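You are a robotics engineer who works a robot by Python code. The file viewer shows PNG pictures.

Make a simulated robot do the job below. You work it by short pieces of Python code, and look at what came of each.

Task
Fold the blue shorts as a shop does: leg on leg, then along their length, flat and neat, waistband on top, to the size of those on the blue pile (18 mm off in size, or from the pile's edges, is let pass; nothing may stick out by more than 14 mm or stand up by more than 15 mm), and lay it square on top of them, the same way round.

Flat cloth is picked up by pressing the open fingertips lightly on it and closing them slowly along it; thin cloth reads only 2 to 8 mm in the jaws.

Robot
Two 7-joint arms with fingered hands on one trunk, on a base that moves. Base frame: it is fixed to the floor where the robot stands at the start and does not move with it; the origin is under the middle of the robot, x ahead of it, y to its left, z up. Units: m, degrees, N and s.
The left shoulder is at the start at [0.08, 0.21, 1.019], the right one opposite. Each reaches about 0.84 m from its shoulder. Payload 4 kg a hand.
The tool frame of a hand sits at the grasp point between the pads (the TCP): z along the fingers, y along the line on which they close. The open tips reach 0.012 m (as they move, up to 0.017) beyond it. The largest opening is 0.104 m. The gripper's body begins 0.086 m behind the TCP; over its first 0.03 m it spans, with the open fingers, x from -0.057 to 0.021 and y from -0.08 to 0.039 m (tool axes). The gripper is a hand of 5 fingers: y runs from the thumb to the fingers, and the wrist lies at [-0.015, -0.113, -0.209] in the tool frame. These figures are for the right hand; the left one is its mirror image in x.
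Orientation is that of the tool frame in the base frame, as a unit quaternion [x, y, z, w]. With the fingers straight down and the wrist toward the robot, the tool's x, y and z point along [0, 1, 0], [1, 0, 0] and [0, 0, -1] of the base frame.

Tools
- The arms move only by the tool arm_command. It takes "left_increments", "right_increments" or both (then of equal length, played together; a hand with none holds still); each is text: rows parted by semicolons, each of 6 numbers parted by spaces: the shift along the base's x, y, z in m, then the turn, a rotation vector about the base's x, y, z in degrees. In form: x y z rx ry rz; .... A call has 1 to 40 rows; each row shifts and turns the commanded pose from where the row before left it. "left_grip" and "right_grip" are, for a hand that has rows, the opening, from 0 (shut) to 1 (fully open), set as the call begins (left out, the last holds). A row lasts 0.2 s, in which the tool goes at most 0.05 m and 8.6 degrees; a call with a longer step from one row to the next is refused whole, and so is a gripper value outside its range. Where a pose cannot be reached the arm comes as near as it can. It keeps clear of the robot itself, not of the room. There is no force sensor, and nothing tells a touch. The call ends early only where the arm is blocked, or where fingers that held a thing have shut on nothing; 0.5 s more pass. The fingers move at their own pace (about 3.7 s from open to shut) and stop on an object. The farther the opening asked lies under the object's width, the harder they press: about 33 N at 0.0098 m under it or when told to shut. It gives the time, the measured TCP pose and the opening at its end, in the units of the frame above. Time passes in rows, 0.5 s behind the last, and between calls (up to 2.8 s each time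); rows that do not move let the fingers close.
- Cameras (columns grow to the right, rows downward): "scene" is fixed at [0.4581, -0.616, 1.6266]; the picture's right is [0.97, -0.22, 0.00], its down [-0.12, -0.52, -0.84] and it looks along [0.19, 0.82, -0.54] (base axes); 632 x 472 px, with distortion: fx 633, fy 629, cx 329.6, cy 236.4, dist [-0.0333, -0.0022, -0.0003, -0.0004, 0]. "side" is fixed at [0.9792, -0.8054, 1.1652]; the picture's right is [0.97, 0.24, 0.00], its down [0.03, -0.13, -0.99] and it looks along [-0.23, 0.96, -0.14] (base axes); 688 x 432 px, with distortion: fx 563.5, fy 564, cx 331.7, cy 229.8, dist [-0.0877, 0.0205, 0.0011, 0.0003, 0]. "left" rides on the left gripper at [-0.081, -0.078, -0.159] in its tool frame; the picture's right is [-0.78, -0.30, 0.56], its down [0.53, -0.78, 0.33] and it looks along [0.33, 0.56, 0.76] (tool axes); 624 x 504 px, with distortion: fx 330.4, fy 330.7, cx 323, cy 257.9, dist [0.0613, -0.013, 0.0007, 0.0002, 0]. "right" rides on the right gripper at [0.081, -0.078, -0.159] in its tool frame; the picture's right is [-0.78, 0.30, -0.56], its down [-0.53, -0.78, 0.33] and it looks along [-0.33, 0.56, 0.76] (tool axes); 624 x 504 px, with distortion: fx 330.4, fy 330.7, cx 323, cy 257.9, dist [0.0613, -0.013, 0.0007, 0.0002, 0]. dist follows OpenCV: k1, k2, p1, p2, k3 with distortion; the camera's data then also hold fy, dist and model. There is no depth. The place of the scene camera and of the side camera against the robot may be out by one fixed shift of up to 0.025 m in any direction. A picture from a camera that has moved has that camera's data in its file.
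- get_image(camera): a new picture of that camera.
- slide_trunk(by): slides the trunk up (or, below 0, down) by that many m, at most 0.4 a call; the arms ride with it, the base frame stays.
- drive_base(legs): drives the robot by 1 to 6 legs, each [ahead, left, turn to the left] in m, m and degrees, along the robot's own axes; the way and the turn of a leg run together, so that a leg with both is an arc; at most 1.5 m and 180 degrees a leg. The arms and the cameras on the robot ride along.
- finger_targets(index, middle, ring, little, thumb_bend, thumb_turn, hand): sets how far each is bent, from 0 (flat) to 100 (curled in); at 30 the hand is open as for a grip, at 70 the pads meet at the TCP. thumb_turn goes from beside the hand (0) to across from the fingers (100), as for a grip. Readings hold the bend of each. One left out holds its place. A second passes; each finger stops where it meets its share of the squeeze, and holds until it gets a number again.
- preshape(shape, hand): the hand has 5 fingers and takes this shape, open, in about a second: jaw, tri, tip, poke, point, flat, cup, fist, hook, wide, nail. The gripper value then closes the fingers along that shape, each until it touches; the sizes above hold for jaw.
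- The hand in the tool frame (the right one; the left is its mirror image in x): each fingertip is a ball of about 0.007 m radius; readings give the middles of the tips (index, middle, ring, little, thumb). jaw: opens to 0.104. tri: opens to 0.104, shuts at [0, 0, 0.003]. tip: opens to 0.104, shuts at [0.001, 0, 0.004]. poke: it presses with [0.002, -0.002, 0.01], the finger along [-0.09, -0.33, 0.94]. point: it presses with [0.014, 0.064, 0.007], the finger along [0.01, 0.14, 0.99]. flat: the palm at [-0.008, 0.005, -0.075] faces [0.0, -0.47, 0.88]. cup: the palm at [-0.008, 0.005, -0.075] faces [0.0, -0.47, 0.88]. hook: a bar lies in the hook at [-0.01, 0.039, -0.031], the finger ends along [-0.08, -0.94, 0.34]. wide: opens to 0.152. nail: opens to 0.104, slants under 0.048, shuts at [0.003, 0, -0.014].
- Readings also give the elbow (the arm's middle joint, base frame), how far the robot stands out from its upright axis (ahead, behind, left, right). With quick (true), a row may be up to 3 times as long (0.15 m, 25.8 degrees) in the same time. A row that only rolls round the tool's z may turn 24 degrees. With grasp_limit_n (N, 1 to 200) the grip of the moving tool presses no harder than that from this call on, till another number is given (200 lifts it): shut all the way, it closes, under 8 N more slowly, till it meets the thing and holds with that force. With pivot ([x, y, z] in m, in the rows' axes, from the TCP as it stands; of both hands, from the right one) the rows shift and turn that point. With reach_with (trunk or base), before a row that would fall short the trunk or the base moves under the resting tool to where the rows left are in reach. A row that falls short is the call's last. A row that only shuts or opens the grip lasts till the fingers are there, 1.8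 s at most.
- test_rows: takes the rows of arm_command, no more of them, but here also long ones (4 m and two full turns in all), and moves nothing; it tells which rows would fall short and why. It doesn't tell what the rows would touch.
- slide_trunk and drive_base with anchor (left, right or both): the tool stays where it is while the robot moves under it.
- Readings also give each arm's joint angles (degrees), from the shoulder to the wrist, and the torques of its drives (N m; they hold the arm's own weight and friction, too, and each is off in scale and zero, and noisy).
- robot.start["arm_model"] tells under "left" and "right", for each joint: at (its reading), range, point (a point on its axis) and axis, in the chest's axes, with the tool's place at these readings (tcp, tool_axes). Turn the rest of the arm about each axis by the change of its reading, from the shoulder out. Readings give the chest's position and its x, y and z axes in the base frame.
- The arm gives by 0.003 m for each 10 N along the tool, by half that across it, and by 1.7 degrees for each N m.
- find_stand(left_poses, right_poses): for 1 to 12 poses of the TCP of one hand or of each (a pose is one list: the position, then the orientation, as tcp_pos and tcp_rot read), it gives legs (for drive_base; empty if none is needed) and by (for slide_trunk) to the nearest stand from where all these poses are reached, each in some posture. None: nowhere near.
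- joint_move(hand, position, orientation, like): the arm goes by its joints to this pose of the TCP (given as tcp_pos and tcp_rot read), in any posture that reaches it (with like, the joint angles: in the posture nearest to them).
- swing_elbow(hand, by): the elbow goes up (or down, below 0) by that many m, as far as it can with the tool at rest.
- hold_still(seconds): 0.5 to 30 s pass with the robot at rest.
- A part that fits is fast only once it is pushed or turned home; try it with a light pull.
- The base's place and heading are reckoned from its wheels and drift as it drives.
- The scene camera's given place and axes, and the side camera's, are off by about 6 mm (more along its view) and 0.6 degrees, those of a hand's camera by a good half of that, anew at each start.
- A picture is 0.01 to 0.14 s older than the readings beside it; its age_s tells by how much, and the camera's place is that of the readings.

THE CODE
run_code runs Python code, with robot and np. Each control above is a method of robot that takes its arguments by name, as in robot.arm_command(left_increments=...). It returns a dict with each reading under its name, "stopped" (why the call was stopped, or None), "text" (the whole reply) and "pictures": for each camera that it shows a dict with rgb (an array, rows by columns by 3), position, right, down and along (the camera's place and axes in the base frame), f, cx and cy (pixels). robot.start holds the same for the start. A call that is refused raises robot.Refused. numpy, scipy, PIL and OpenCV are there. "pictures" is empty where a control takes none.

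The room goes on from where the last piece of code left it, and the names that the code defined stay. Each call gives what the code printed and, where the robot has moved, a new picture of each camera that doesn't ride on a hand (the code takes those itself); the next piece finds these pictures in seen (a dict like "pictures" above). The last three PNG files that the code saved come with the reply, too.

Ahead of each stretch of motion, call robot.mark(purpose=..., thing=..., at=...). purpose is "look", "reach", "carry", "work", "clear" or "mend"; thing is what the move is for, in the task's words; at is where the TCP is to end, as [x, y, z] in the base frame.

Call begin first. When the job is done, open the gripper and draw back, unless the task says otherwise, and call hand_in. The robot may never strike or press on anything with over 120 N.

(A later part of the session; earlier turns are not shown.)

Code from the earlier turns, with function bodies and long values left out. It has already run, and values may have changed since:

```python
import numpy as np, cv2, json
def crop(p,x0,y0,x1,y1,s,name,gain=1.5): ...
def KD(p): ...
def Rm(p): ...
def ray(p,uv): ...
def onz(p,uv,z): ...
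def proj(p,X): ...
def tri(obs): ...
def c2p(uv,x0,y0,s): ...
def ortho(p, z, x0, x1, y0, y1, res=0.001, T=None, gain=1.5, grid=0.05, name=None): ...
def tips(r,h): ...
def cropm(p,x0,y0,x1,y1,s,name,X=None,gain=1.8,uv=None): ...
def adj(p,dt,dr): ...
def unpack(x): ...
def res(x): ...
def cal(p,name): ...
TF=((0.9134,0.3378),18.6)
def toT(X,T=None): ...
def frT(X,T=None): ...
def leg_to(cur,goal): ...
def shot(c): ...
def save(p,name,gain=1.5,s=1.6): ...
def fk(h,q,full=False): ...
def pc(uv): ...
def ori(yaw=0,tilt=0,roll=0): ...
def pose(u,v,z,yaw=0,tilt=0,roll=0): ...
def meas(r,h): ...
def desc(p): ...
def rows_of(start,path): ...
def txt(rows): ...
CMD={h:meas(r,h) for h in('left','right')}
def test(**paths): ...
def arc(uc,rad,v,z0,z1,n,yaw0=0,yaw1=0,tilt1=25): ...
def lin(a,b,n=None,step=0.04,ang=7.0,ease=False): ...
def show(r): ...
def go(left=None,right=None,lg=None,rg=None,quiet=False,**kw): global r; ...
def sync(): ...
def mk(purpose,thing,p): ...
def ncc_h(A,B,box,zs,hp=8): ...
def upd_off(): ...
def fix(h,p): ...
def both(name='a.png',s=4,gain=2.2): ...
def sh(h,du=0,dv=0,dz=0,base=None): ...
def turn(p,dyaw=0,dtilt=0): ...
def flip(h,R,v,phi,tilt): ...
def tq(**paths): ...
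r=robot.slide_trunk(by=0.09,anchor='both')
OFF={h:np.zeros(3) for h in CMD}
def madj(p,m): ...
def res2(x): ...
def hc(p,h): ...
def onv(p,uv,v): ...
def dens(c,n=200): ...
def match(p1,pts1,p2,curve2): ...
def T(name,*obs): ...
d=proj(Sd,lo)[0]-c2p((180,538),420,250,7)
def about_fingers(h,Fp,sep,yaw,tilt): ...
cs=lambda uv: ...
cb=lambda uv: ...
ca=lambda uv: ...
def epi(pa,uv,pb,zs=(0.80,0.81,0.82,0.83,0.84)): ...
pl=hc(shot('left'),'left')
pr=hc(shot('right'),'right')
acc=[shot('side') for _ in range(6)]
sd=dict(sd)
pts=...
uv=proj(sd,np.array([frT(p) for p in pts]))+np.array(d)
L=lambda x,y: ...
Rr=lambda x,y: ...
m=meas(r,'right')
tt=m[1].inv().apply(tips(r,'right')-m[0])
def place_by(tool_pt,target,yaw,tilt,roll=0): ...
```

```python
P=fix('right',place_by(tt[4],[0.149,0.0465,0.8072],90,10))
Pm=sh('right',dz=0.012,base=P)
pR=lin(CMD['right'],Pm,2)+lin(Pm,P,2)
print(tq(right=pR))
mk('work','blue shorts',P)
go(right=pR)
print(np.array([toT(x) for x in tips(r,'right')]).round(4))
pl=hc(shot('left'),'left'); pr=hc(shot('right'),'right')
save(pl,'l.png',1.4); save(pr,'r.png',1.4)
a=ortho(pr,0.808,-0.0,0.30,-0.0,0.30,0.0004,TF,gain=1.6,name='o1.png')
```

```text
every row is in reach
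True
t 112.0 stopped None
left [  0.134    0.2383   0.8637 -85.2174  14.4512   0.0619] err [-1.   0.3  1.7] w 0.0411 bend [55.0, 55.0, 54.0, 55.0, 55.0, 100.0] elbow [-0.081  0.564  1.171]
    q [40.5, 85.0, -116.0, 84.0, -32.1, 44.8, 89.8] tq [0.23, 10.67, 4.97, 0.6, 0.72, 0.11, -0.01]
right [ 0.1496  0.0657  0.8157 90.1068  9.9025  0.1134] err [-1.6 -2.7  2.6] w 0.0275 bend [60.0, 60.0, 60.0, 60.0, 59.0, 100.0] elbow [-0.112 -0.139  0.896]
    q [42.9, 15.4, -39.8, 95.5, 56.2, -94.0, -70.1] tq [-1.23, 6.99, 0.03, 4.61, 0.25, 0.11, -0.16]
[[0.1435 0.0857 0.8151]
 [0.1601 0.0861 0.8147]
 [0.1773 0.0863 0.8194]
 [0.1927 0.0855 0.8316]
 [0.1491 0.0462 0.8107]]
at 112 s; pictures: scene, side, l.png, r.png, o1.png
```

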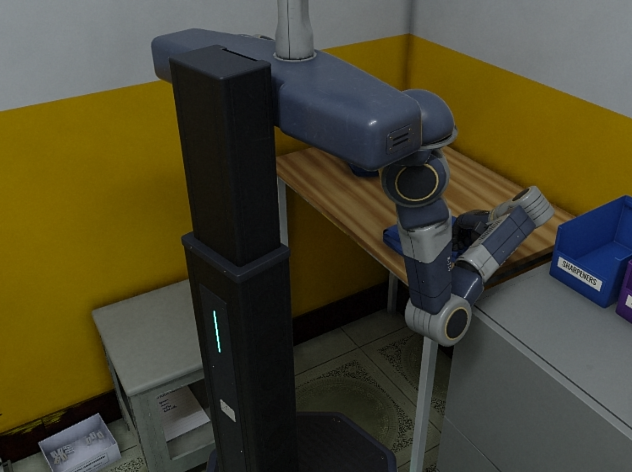

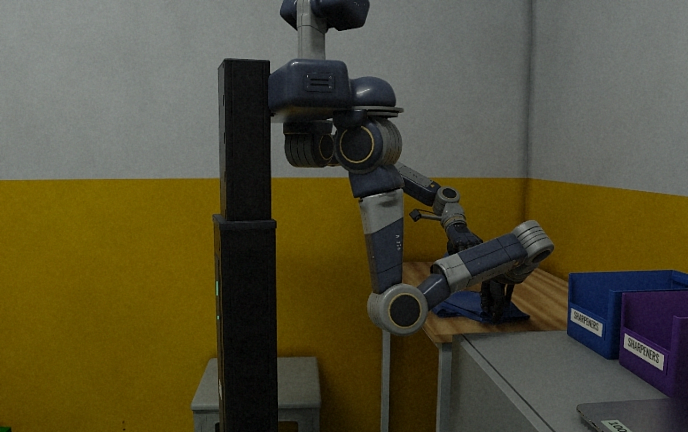

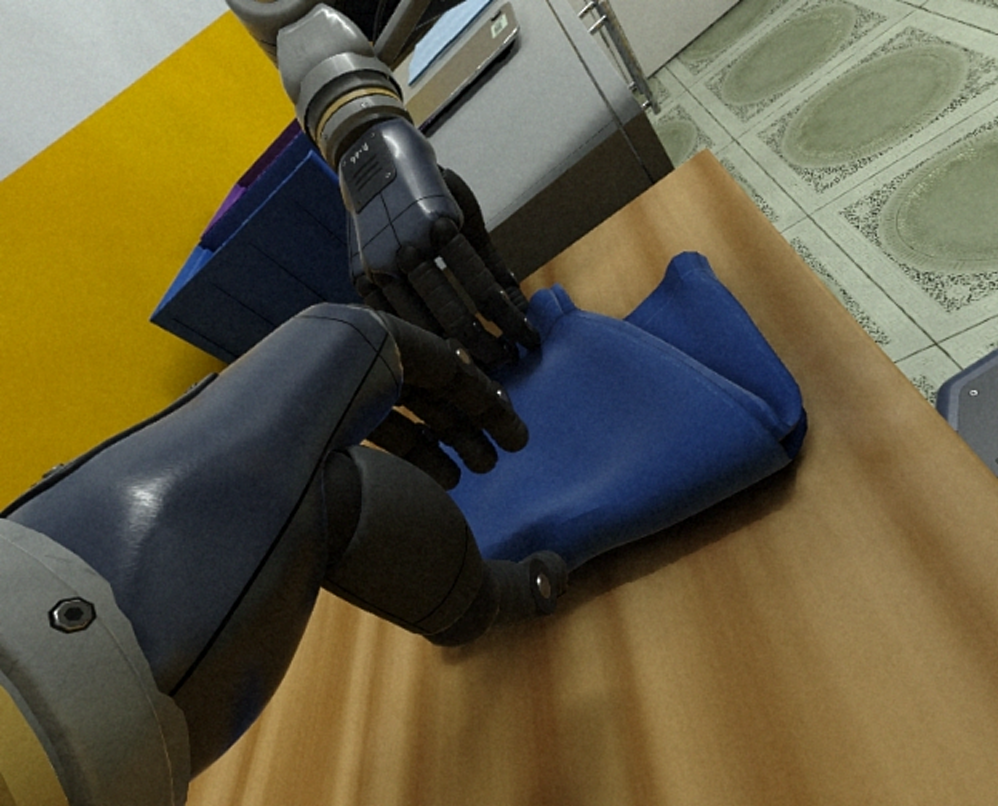

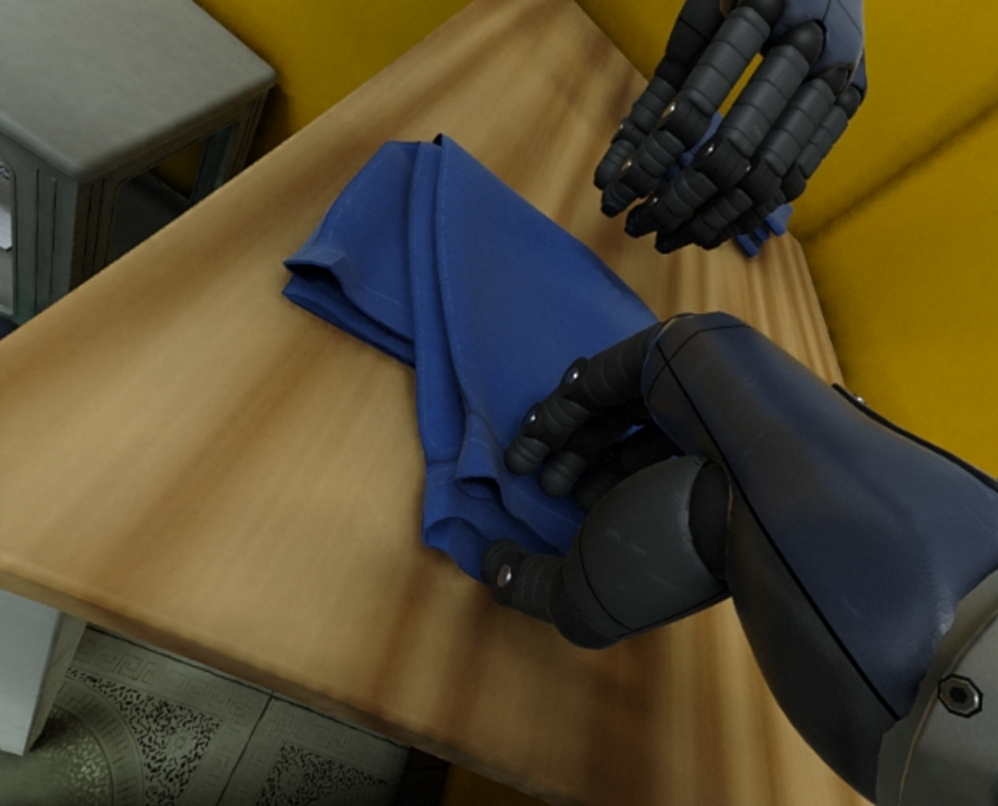

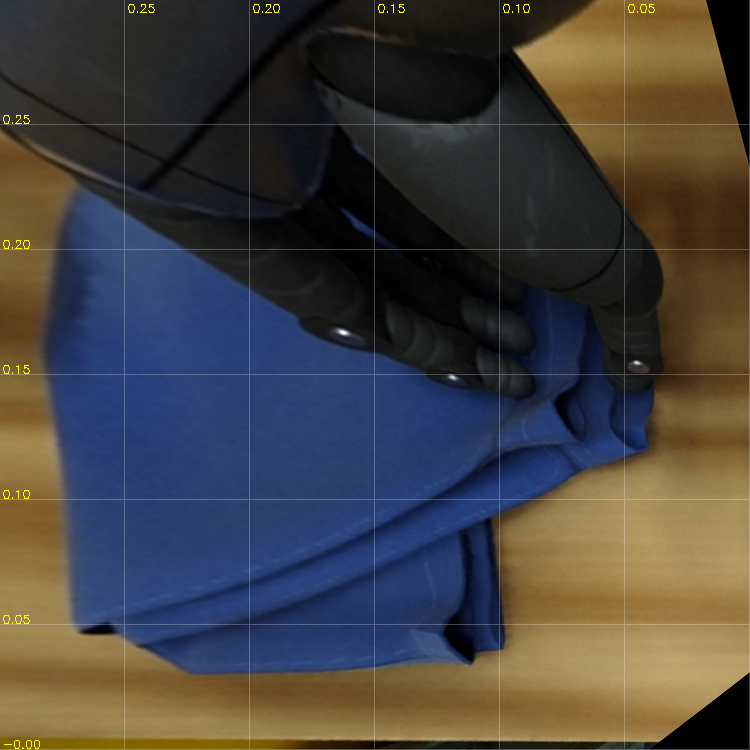

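```python
P1=sh('right',du=-0.0005,dv=-0.005,dz=-0.0007)
go(right=lin(CMD['right'],P1,2),rg=0.13)
print(np.array([toT(x) for x in tips(r,'right')]).round(4))
pl=hc(shot('left'),'left'); pr=hc(shot('right'),'right')
save(pl,'l.png',1.4); save(pr,'r.png',1.4)
a=ortho(pr,0.808,-0.0,0.30,-0.0,0.30,0.0004,TF,gain=1.6,name='o1.png')
```

```text
t 112.9 stopped None
left [  0.1343   0.2385   0.8635 -85.2028  14.4282  -0.0531] err [-0.7  0.5  1.5] w 0.0411 bend [55.0, 55.0, 54.0, 55.0, 55.0, 100.0] elbow [-0.081  0.564  1.171]
    q [40.5, 85.0, -116.0, 84.1, -32.1, 44.8, 89.8] tq [0.59, 11.72, 4.98, 1.26, 0.7, -0.03, 0.02]
right [ 0.1491  0.0618  0.8139 90.1184  9.9966 -0.0198] err [-1.6 -1.6  1.5] w 0.0169 bend [68.0, 65.0, 67.0, 68.0, 65.0, 100.0] elbow [-0.114 -0.139  0.895]
    q [43.6, 15.0, -39.5, 95.5, 56.2, -94.5, -71.1] tq [0.21, 6.35, 0.51, 5.37, 0.37, -0.03, -0.09]
[[0.1427 0.0738 0.8135]
 [0.1599 0.0768 0.8132]
 [0.1773 0.0726 0.8159]
 [0.1917 0.0717 0.8284]
 [0.1479 0.0539 0.8115]]
at 113 s; pictures: scene, side, l.png, r.png, o1.png
```

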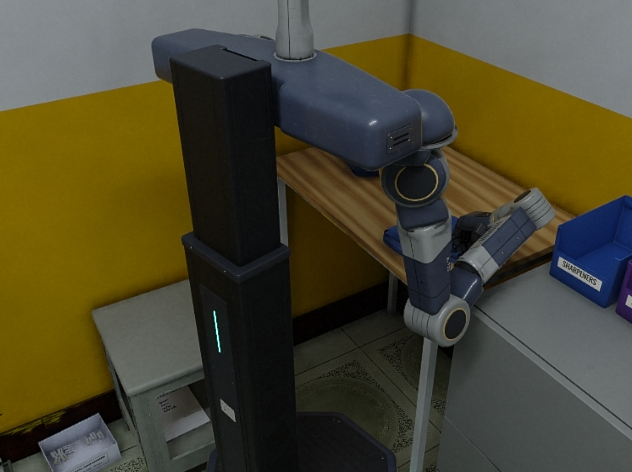

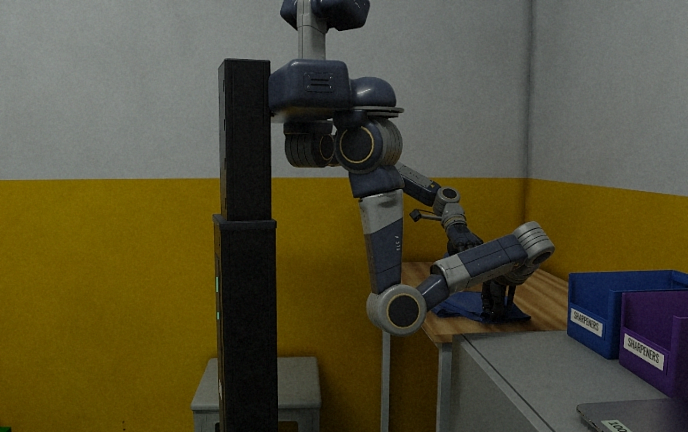

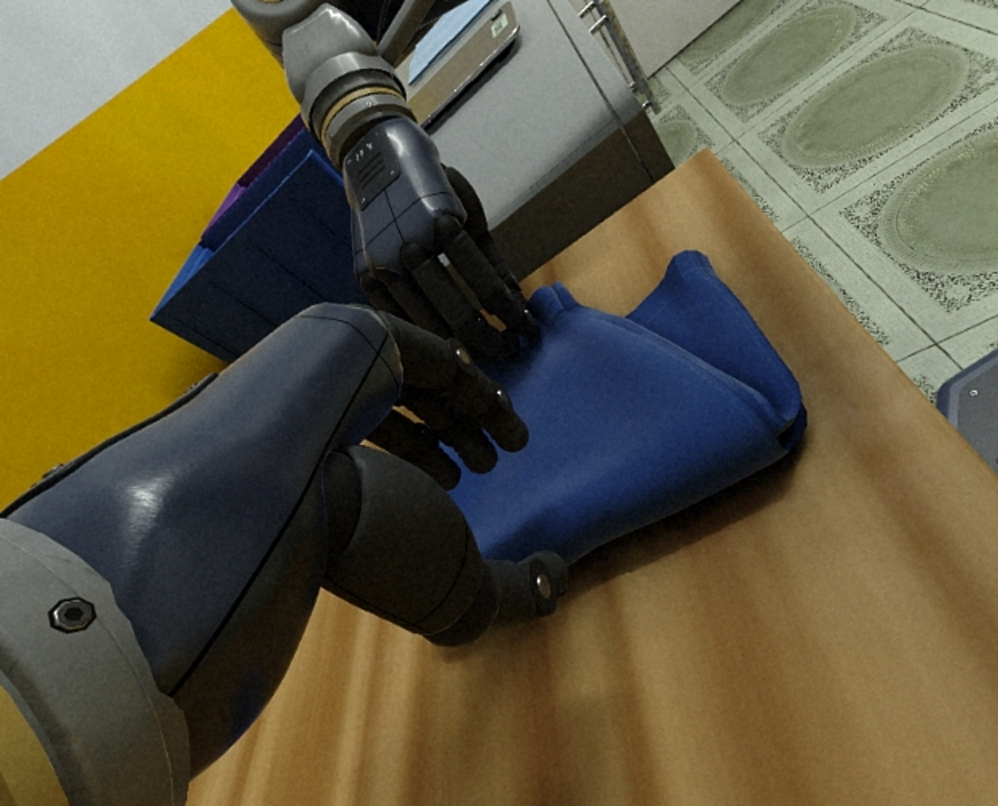

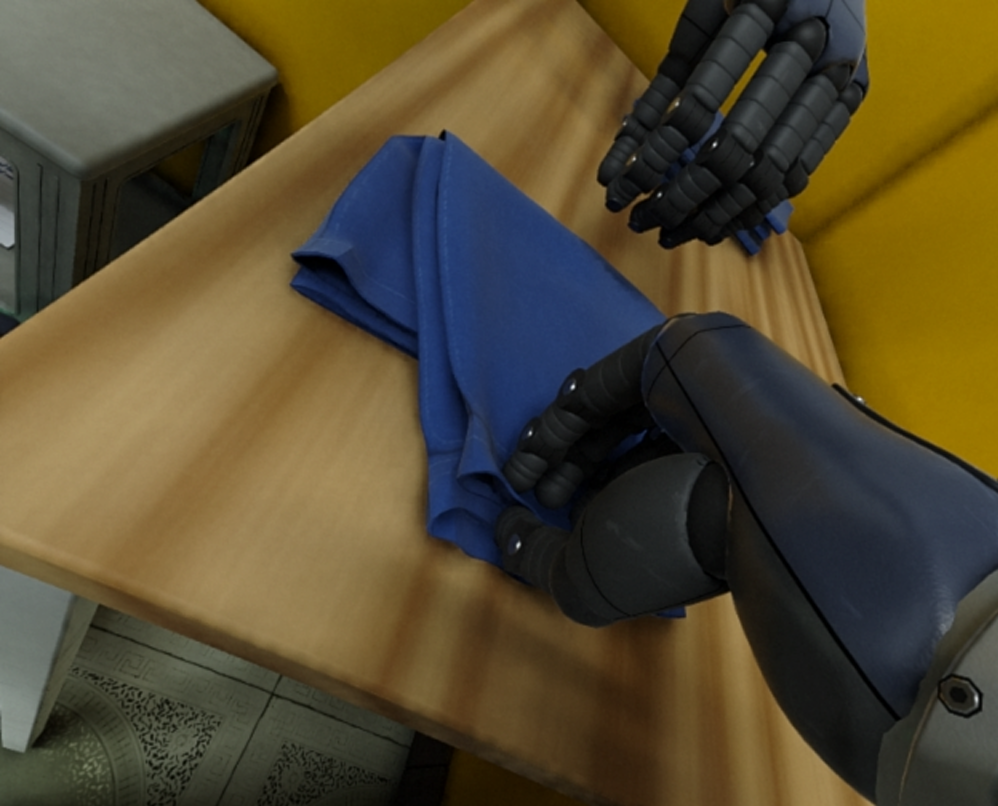

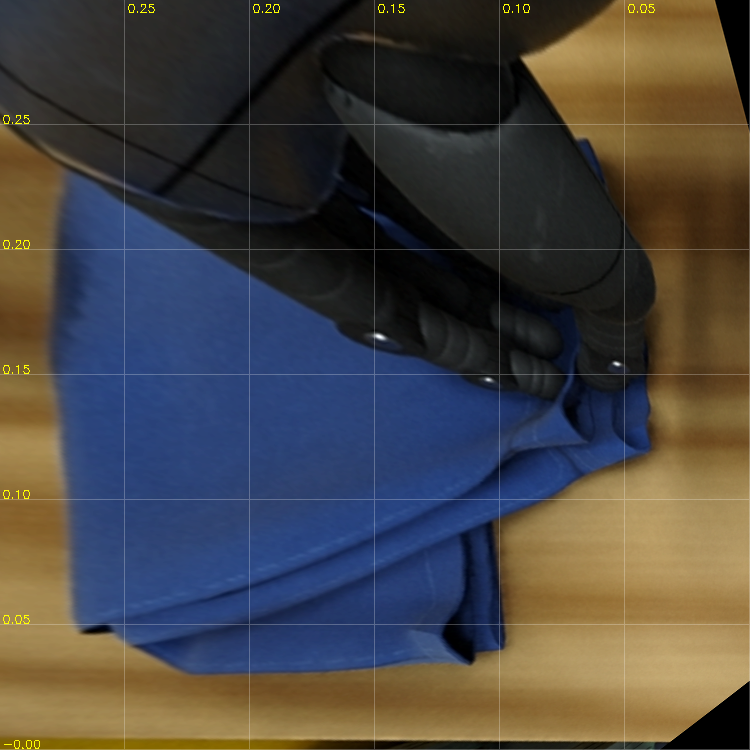

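```python
Ra=sh('right',dz=0.02); Rb=pose(0.13,0.08,0.856,5,0)
pR=[Ra]+lin(Ra,Rb,12,ease=True)
# keep a little height during the turn
pR=[(p[0]+np.array([0,0,0.012*np.sin(np.pi*i/12)]),p[1]) for i,p in enumerate(pR)]
print([round((pR[i+1][1]*pR[i][1].inv()).magnitude()*57.3,1) for i in range(12)])
ok=tq(right=pR); print(ok)
mk('reach','blue shorts',Rb)
if ok:
    go(right=pR,rg=0.25)
    upd_off()
    pl=hc(shot('left'),'left'); pr=hc(shot('right'),'right')
    save(pl,'l.png',1.4); save(pr,'r.png',1.4)
    a=ortho(pr,0.812,-0.0,0.30,-0.0,0.30,0.0004,TF,gain=1.6,name='o1.png')
```

```text
[4.9, 6.0, 7.0, 7.8, 8.4, 8.7, 8.7, 8.4, 7.8, 7.0, 6.0, 4.9]
every row is in reach
True
Traceback (most recent call last):
  File "code86", line 9, in <module>
    go(right=pR,rg=0.25)
    ~~^^^^^^^^^^^^^^^^^^
  File "code14", line 22, in go
    r=robot.arm_command(**kw)
Refused: row 7 steps farther than a row can; nothing moved
at 113 s; pictures: scene, side
```

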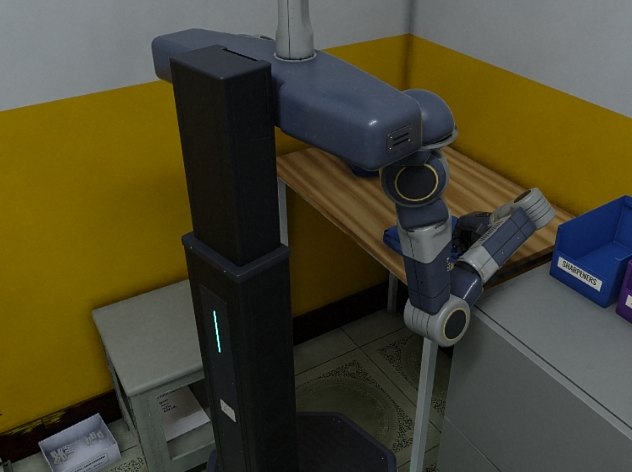

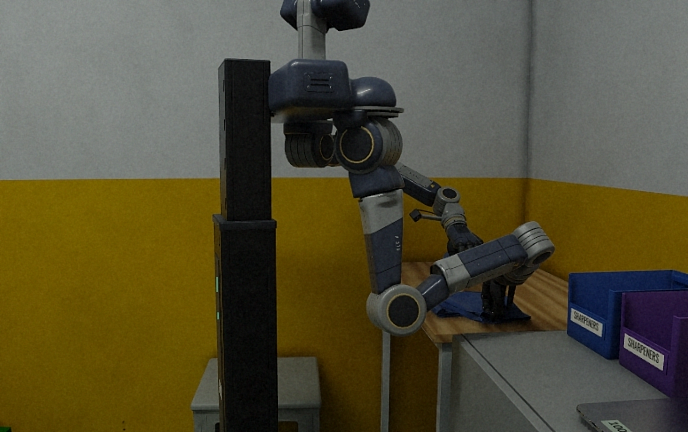

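```python
Ra=sh('right',dz=0.02); Rb=pose(0.13,0.08,0.856,8,0)
pR=[Ra]+lin(Ra,Rb,12,ease=True)
pR=[(p[0]+np.array([0,0,0.012*np.sin(np.pi*i/12)]),p[1]) for i,p in enumerate(pR)]
print([round((pR[i+1][1]*pR[i][1].inv()).magnitude()*57.3,1) for i in range(12)])
ok=tq(right=pR); print(ok)
mk('reach','blue shorts',Rb)
if ok:
    go(right=pR)
    upd_off()
    pl=hc(shot('left'),'left'); pr=hc(shot('right'),'right')
    save(pl,'l.png',1.4); save(pr,'r.png',1.4)
    a=ortho(pr,0.812,-0.0,0.30,-0.0,0.30,0.0004,TF,gain=1.6,name='o1.png')
```

```text
[4.7, 5.8, 6.7, 7.5, 8.1, 8.4, 8.4, 8.1, 7.5, 6.7, 5.8, 4.7]
every row is in reach
True
t 116.0 stopped None
left [  0.1344   0.2386   0.8634 -85.2028  14.4282  -0.0531] err [-0.6  0.6  1.4] w 0.0411 bend [55.0, 55.0, 54.0, 55.0, 55.0, 100.0] elbow [-0.081  0.564  1.171]
    q [40.5, 85.0, -116.0, 84.0, -32.1, 44.9, 89.8] tq [0.59, 11.43, 4.92, 1.02, 0.72, 0.0, 0.02]
right [ 0.1288  0.0782  0.8567  7.8022  0.0604 -0.0974] err [-1.2 -1.8  0.7] w 0.0156 bend [65.0, 65.0, 65.0, 64.0, 64.0, 100.0] elbow [-0.167 -0.11   0.888]
    q [27.5, 1.8, -55.1, 121.6, -17.4, -90.2, 27.1] tq [-0.58, 3.62, -0.31, 6.33, -0.35, 0.55, -0.12]
at 116 s; pictures: scene, side, l.png, r.png, o1.png
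```

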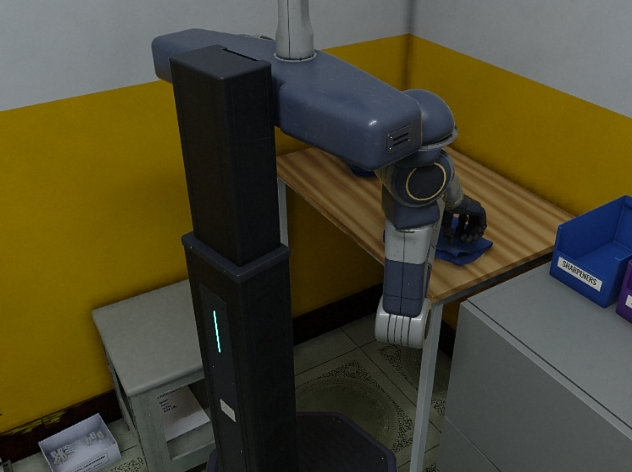

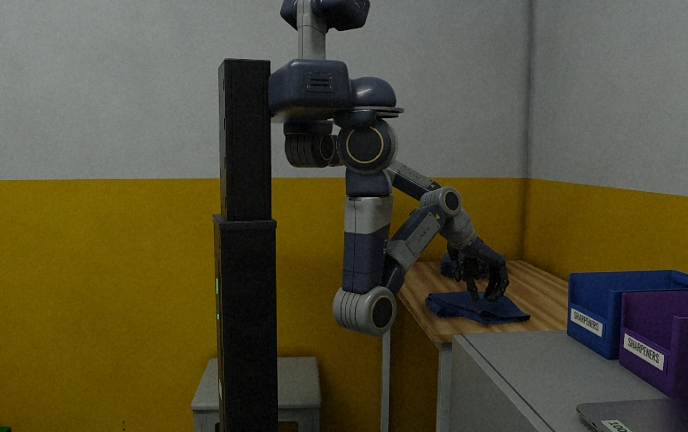

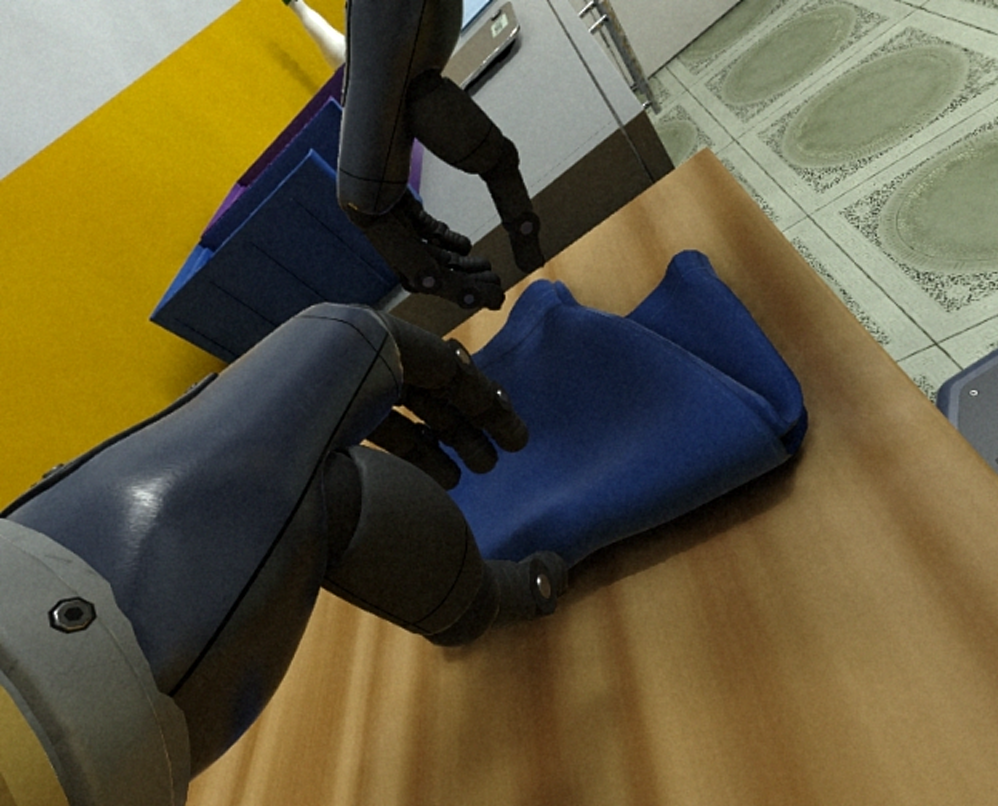

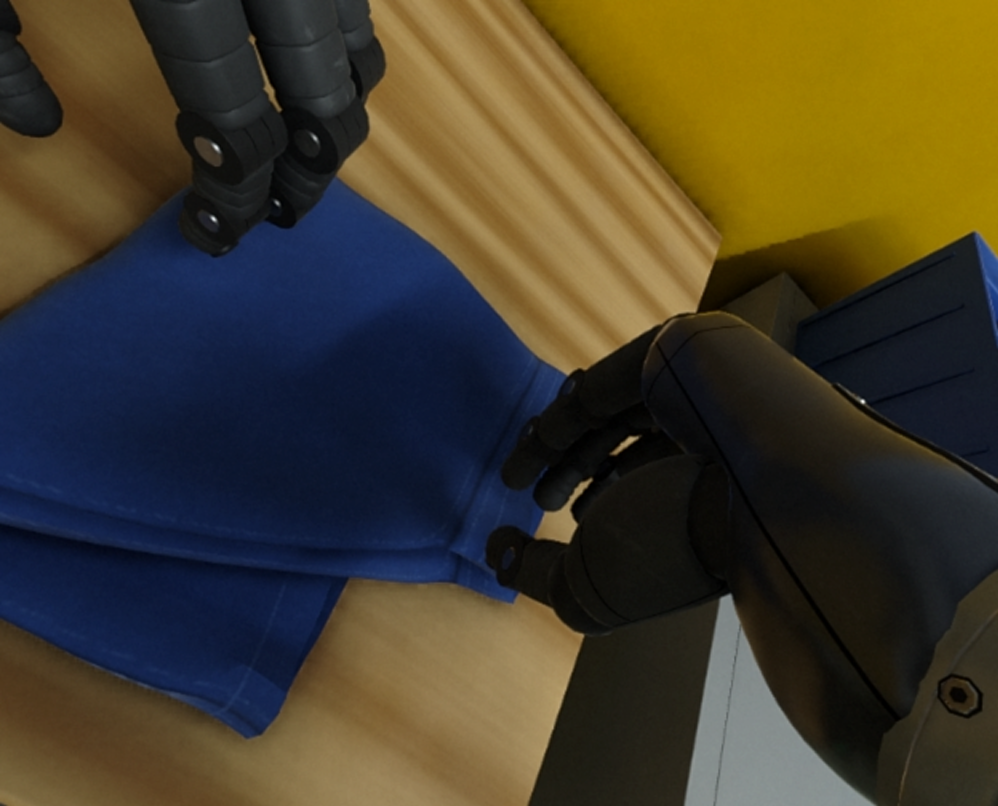

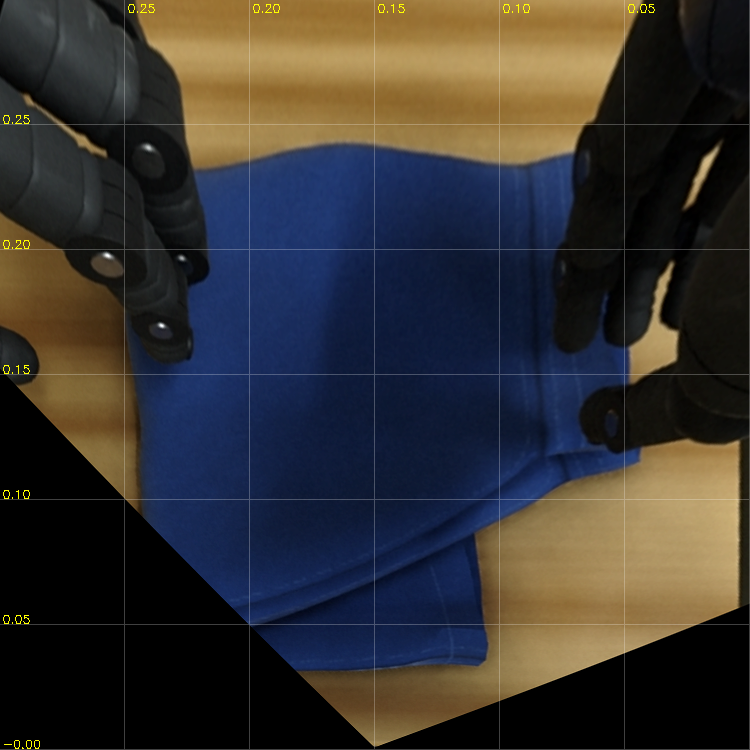

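```python
def avg(cam,n=5):
    acc=[shot(cam) for _ in range(n)]
    p=hc(acc[0],cam) if cam in('left','right') else cal(acc[0],cam)
    p=dict(p); p['rgb']=np.mean([a['rgb'].astype(np.float32) for a in acc],0).round().astype(np.uint8); return p
pl=avg('left'); pr=avg('right')
cropm(pl,300,160,390,240,10,'c1.png',None,2.8)
cropm(pr,255,310,345,390,10,'c2.png',None,3.2)
sd=avg('side');cropm(sd,420,275,540,335,8,'c3.png',None,2.6);
```

```text
at 116 s; pictures: c1.png, c2.png, c3.png
```

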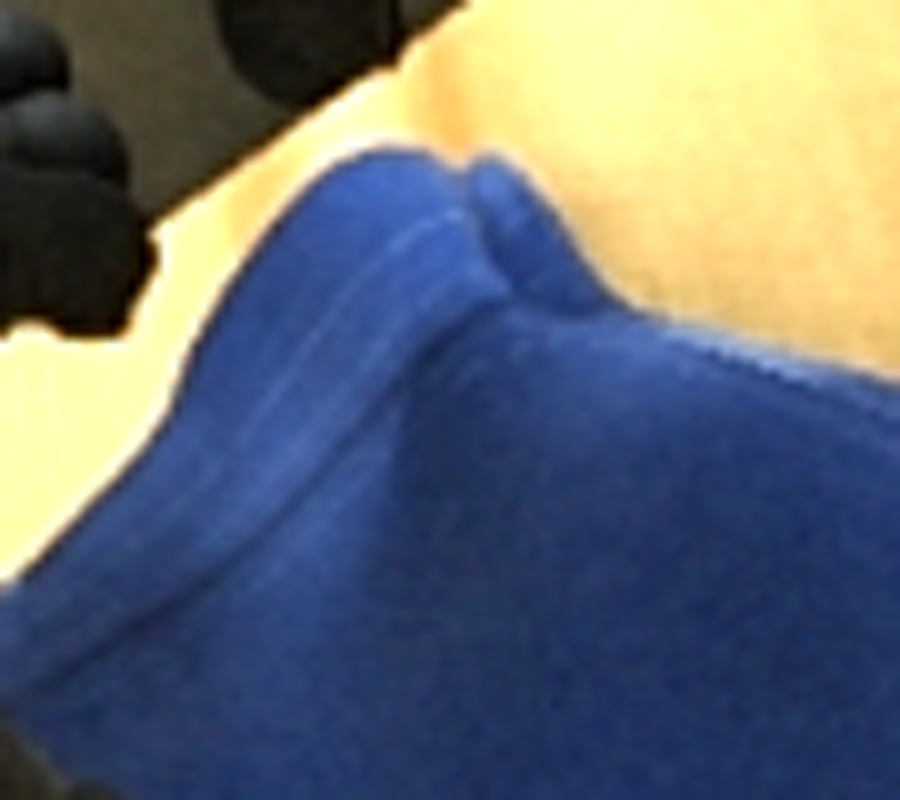

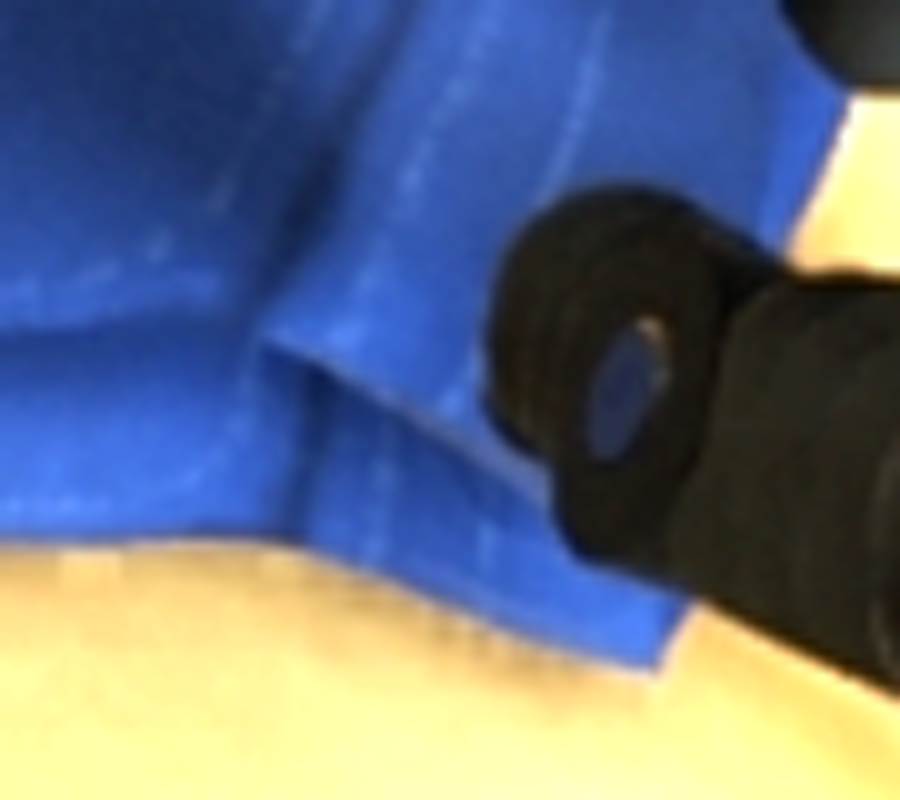

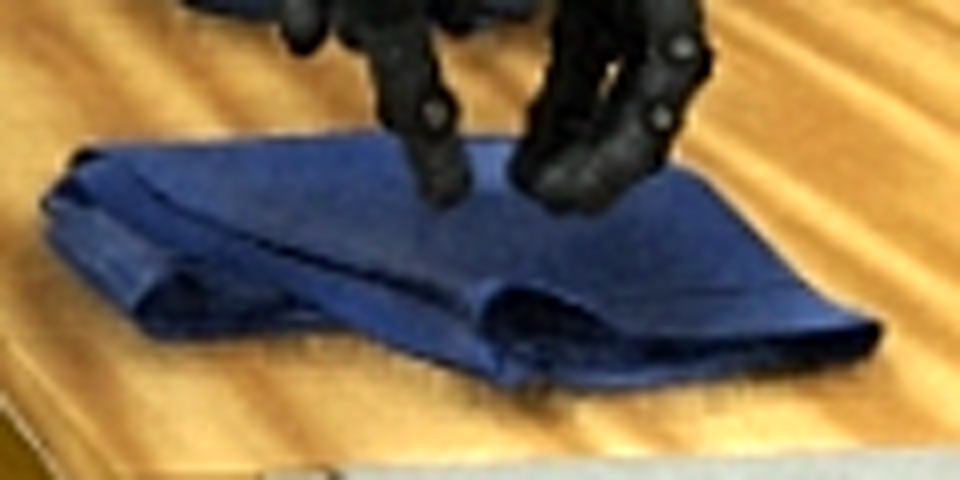

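```python
L=lambda x,y:(pl,c2p((x,y),300,160,10)); Rr=lambda x,y:(pr,c2p((x,y),255,310,10))
T('top seam',L(512,298),Rr(255,328))
T('top stitch',L(462,212),Rr(440,405))
T('inner corner',L(505,160),Rr(655,670))
T('inner seam',L(605,290),Rr(297,543))
S=lambda x,y:(sd,np.array(c2p((x,y),420,275,8)))
for nm,p in (('arch top',(515,283)),('inner corner',(500,385)),('waist centre top',(875,320)),('waist centre low',(875,352)),('hem arch',(190,260)),('hem low',(150,335))):
    for dd in (0,1):
        uv=S(*p)[1]-dd*np.array(d); print(nm,dd,[toT(onv(sd,uv,v)).round(4) if False else None for v in (0.06,)][0], end=' ')
    print()
```

```text
top seam [0.1142 0.0852 0.8213] [0.0001 0.0001]
top stitch [0.1158 0.0729 0.8249] [0.0001 0.0001]
inner corner [0.1168 0.0422 0.8079] [0.0002 0.0002]
inner seam [0.1105 0.0695 0.8052] [0.0002 0.0002]
arch top 0 None arch top 1 None 
inner corner 0 None inner corner 1 None 
waist centre top 0 None waist centre top 1 None 
waist centre low 0 None waist centre low 1 None 
hem arch 0 None hem arch 1 None 
hem low 0 None hem low 1 None 
at 116 s; pictures: none, as the robot has not moved
```

```python
P=fix('right',pose(0.1255,0.073,0.8238,4,0))
Pm=sh('right',dz=0.022,base=P)
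pR=lin(CMD['right'],Pm,2)+lin(Pm,P,2)
print(tq(right=pR))
mk('reach','blue shorts',P)
go(right=pR,rg=0.26)
print(np.array([toT(x) for x in tips(r,'right')]).round(4))
pl=hc(shot('left'),'left'); pr=hc(shot('right'),'right')
cropm(pl,280,140,400,240,8,'c1.png',None,2.8)
cropm(pr,245,260,385,400,6,'c2.png',None,3.2)
sd=avg('side');cropm(sd,420,275,540,335,8,'c3.png',None,2.6);
```

```text
every row is in reach
True
t 117.3 stopped None
left [  0.1343   0.2386   0.8635 -85.2028  14.4282  -0.0531] err [-0.7  0.6  1.5] w 0.0411 bend [55.0, 55.0, 54.0, 55.0, 55.0, 100.0] elbow [-0.081  0.564  1.171]
    q [40.5, 85.0, -116.0, 83.9, -32.1, 44.9, 89.8] tq [0.41, 10.79, 4.89, 0.68, 0.69, 0.0, -0.02]
right [ 0.1255  0.0725  0.8232  4.0832 -0.1273 -0.2225] err [-1.3 -2.3  0.1] w 0.0295 bend [60.0, 60.0, 59.0, 59.0, 58.0, 100.0] elbow [-0.212 -0.094  0.893]
    q [32.4, -7.2, -56.2, 118.3, -23.8, -81.1, 26.5] tq [-0.89, 1.92, -0.61, 6.73, -0.28, 0.61, -0.18]
[[0.146  0.0801 0.8181]
 [0.1469 0.0634 0.8197]
 [0.1486 0.0463 0.8228]
 [0.1506 0.0311 0.8358]
 [0.1037 0.071  0.8199]]
at 117 s; pictures: scene, side, c1.png, c2.png, c3.png
```

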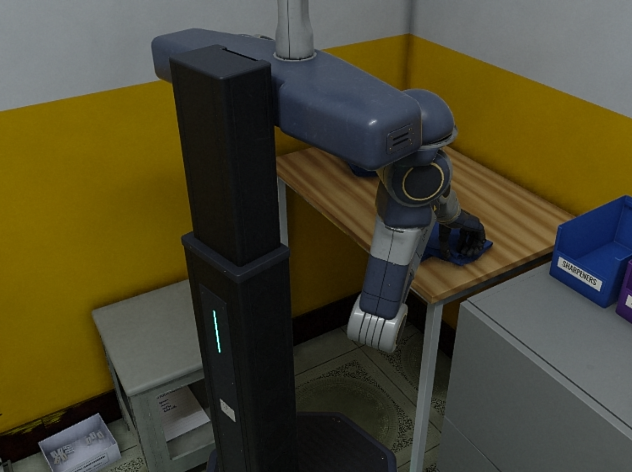

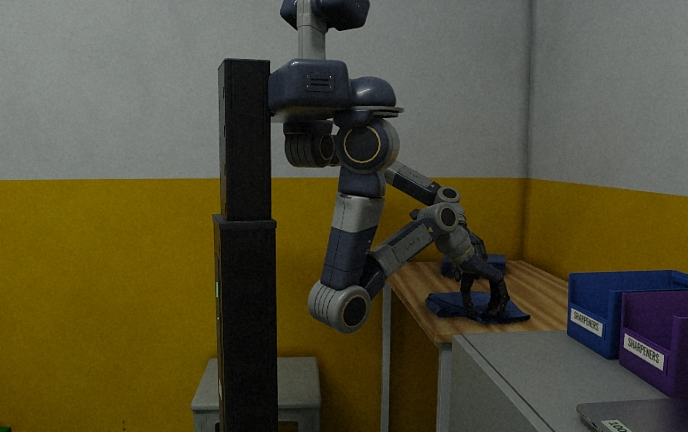

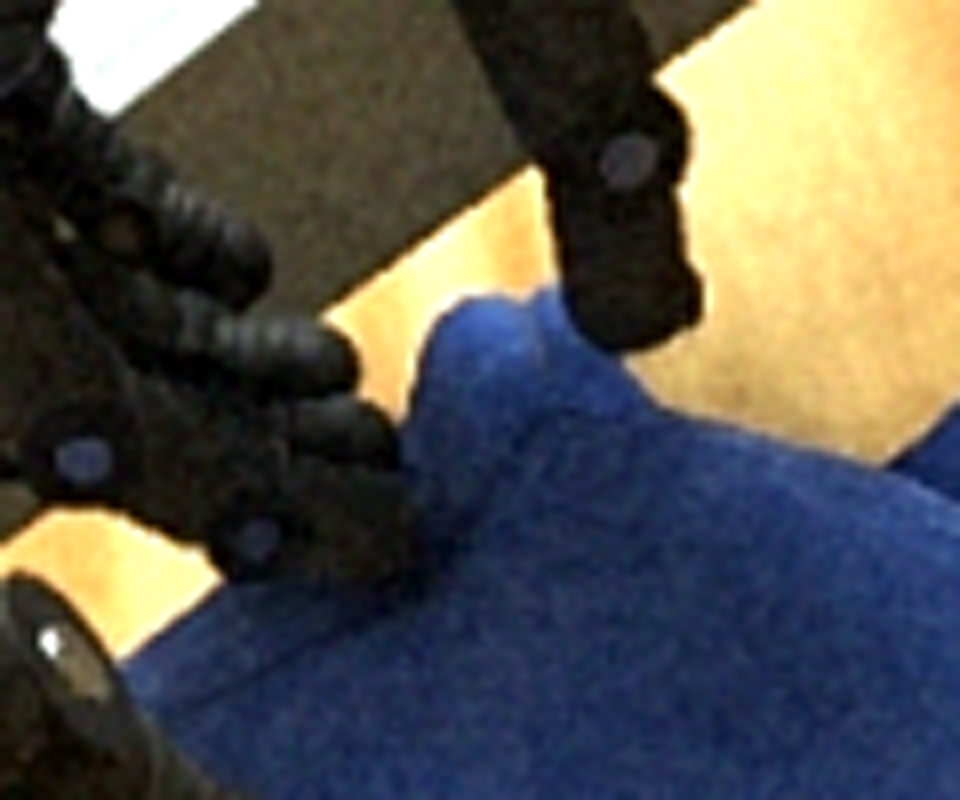

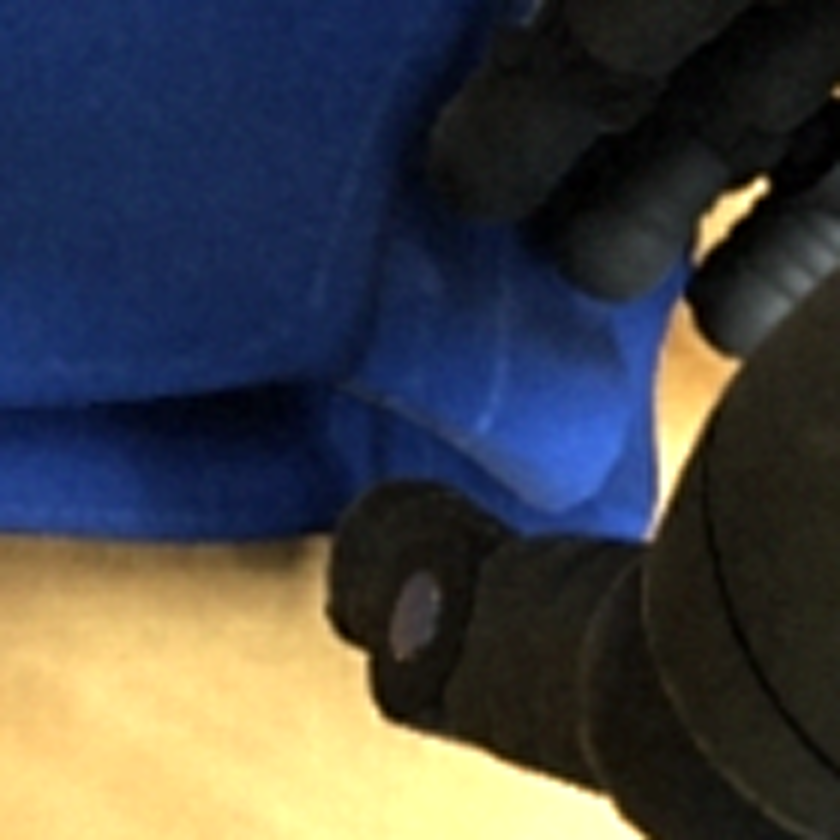

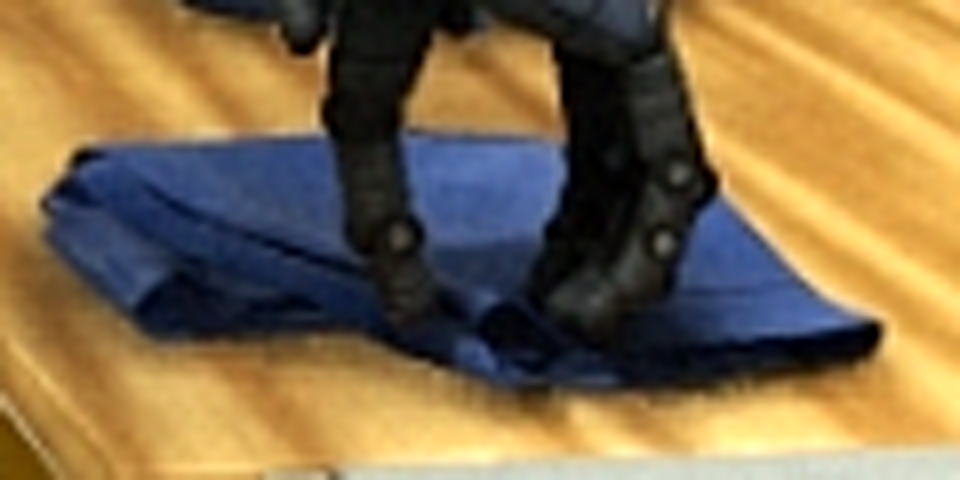

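```python
P1=sh('right',du=0.002,dz=0.0)
mk('work','blue shorts',P1)
go(right=lin(CMD['right'],P1,3)+[P1]*2,rg=0.02,grasp_limit_n=8)
print(np.array([toT(x) for x in tips(r,'right')]).round(4))
pl=hc(shot('left'),'left'); pr=hc(shot('right'),'right')
cropm(pl,280,140,400,240,8,'c1.png',None,2.8)
cropm(pr,245,260,385,400,6,'c2.png',None,3.2)
sd=avg('side');cropm(sd,420,275,540,335,8,'c3.png',None,2.6);
```

```text
t 120.0 stopped None
left [  0.1343   0.2386   0.8635 -85.2028  14.4282  -0.0531] err [-0.7  0.6  1.5] w 0.0411 bend [55.0, 55.0, 54.0, 55.0, 55.0, 100.0] elbow [-0.081  0.564  1.171]
    q [40.5, 85.0, -116.0, 84.0, -32.1, 44.9, 89.8] tq [0.45, 11.19, 5.03, 0.83, 0.71, 0.02, 0.02]
right [ 0.1273  0.0732  0.8235  4.0834 -0.0954 -0.0635] err [-1.4 -1.6  0.4] w 0.0 bend [70.0, 71.0, 71.0, 72.0, 69.0, 100.0] elbow [-0.209 -0.095  0.892]
    q [32.3, -6.4, -56.4, 118.0, -23.3, -81.5, 26.9] tq [-0.86, 2.29, -0.98, 7.0, -0.35, 0.38, -0.08]
[[0.133  0.0797 0.8196]
 [0.133  0.0625 0.8199]
 [0.1288 0.0458 0.823 ]
 [0.1317 0.0319 0.8363]
 [0.1176 0.0718 0.8206]]
at 120 s; pictures: scene, side, c1.png, c2.png, c3.png
```

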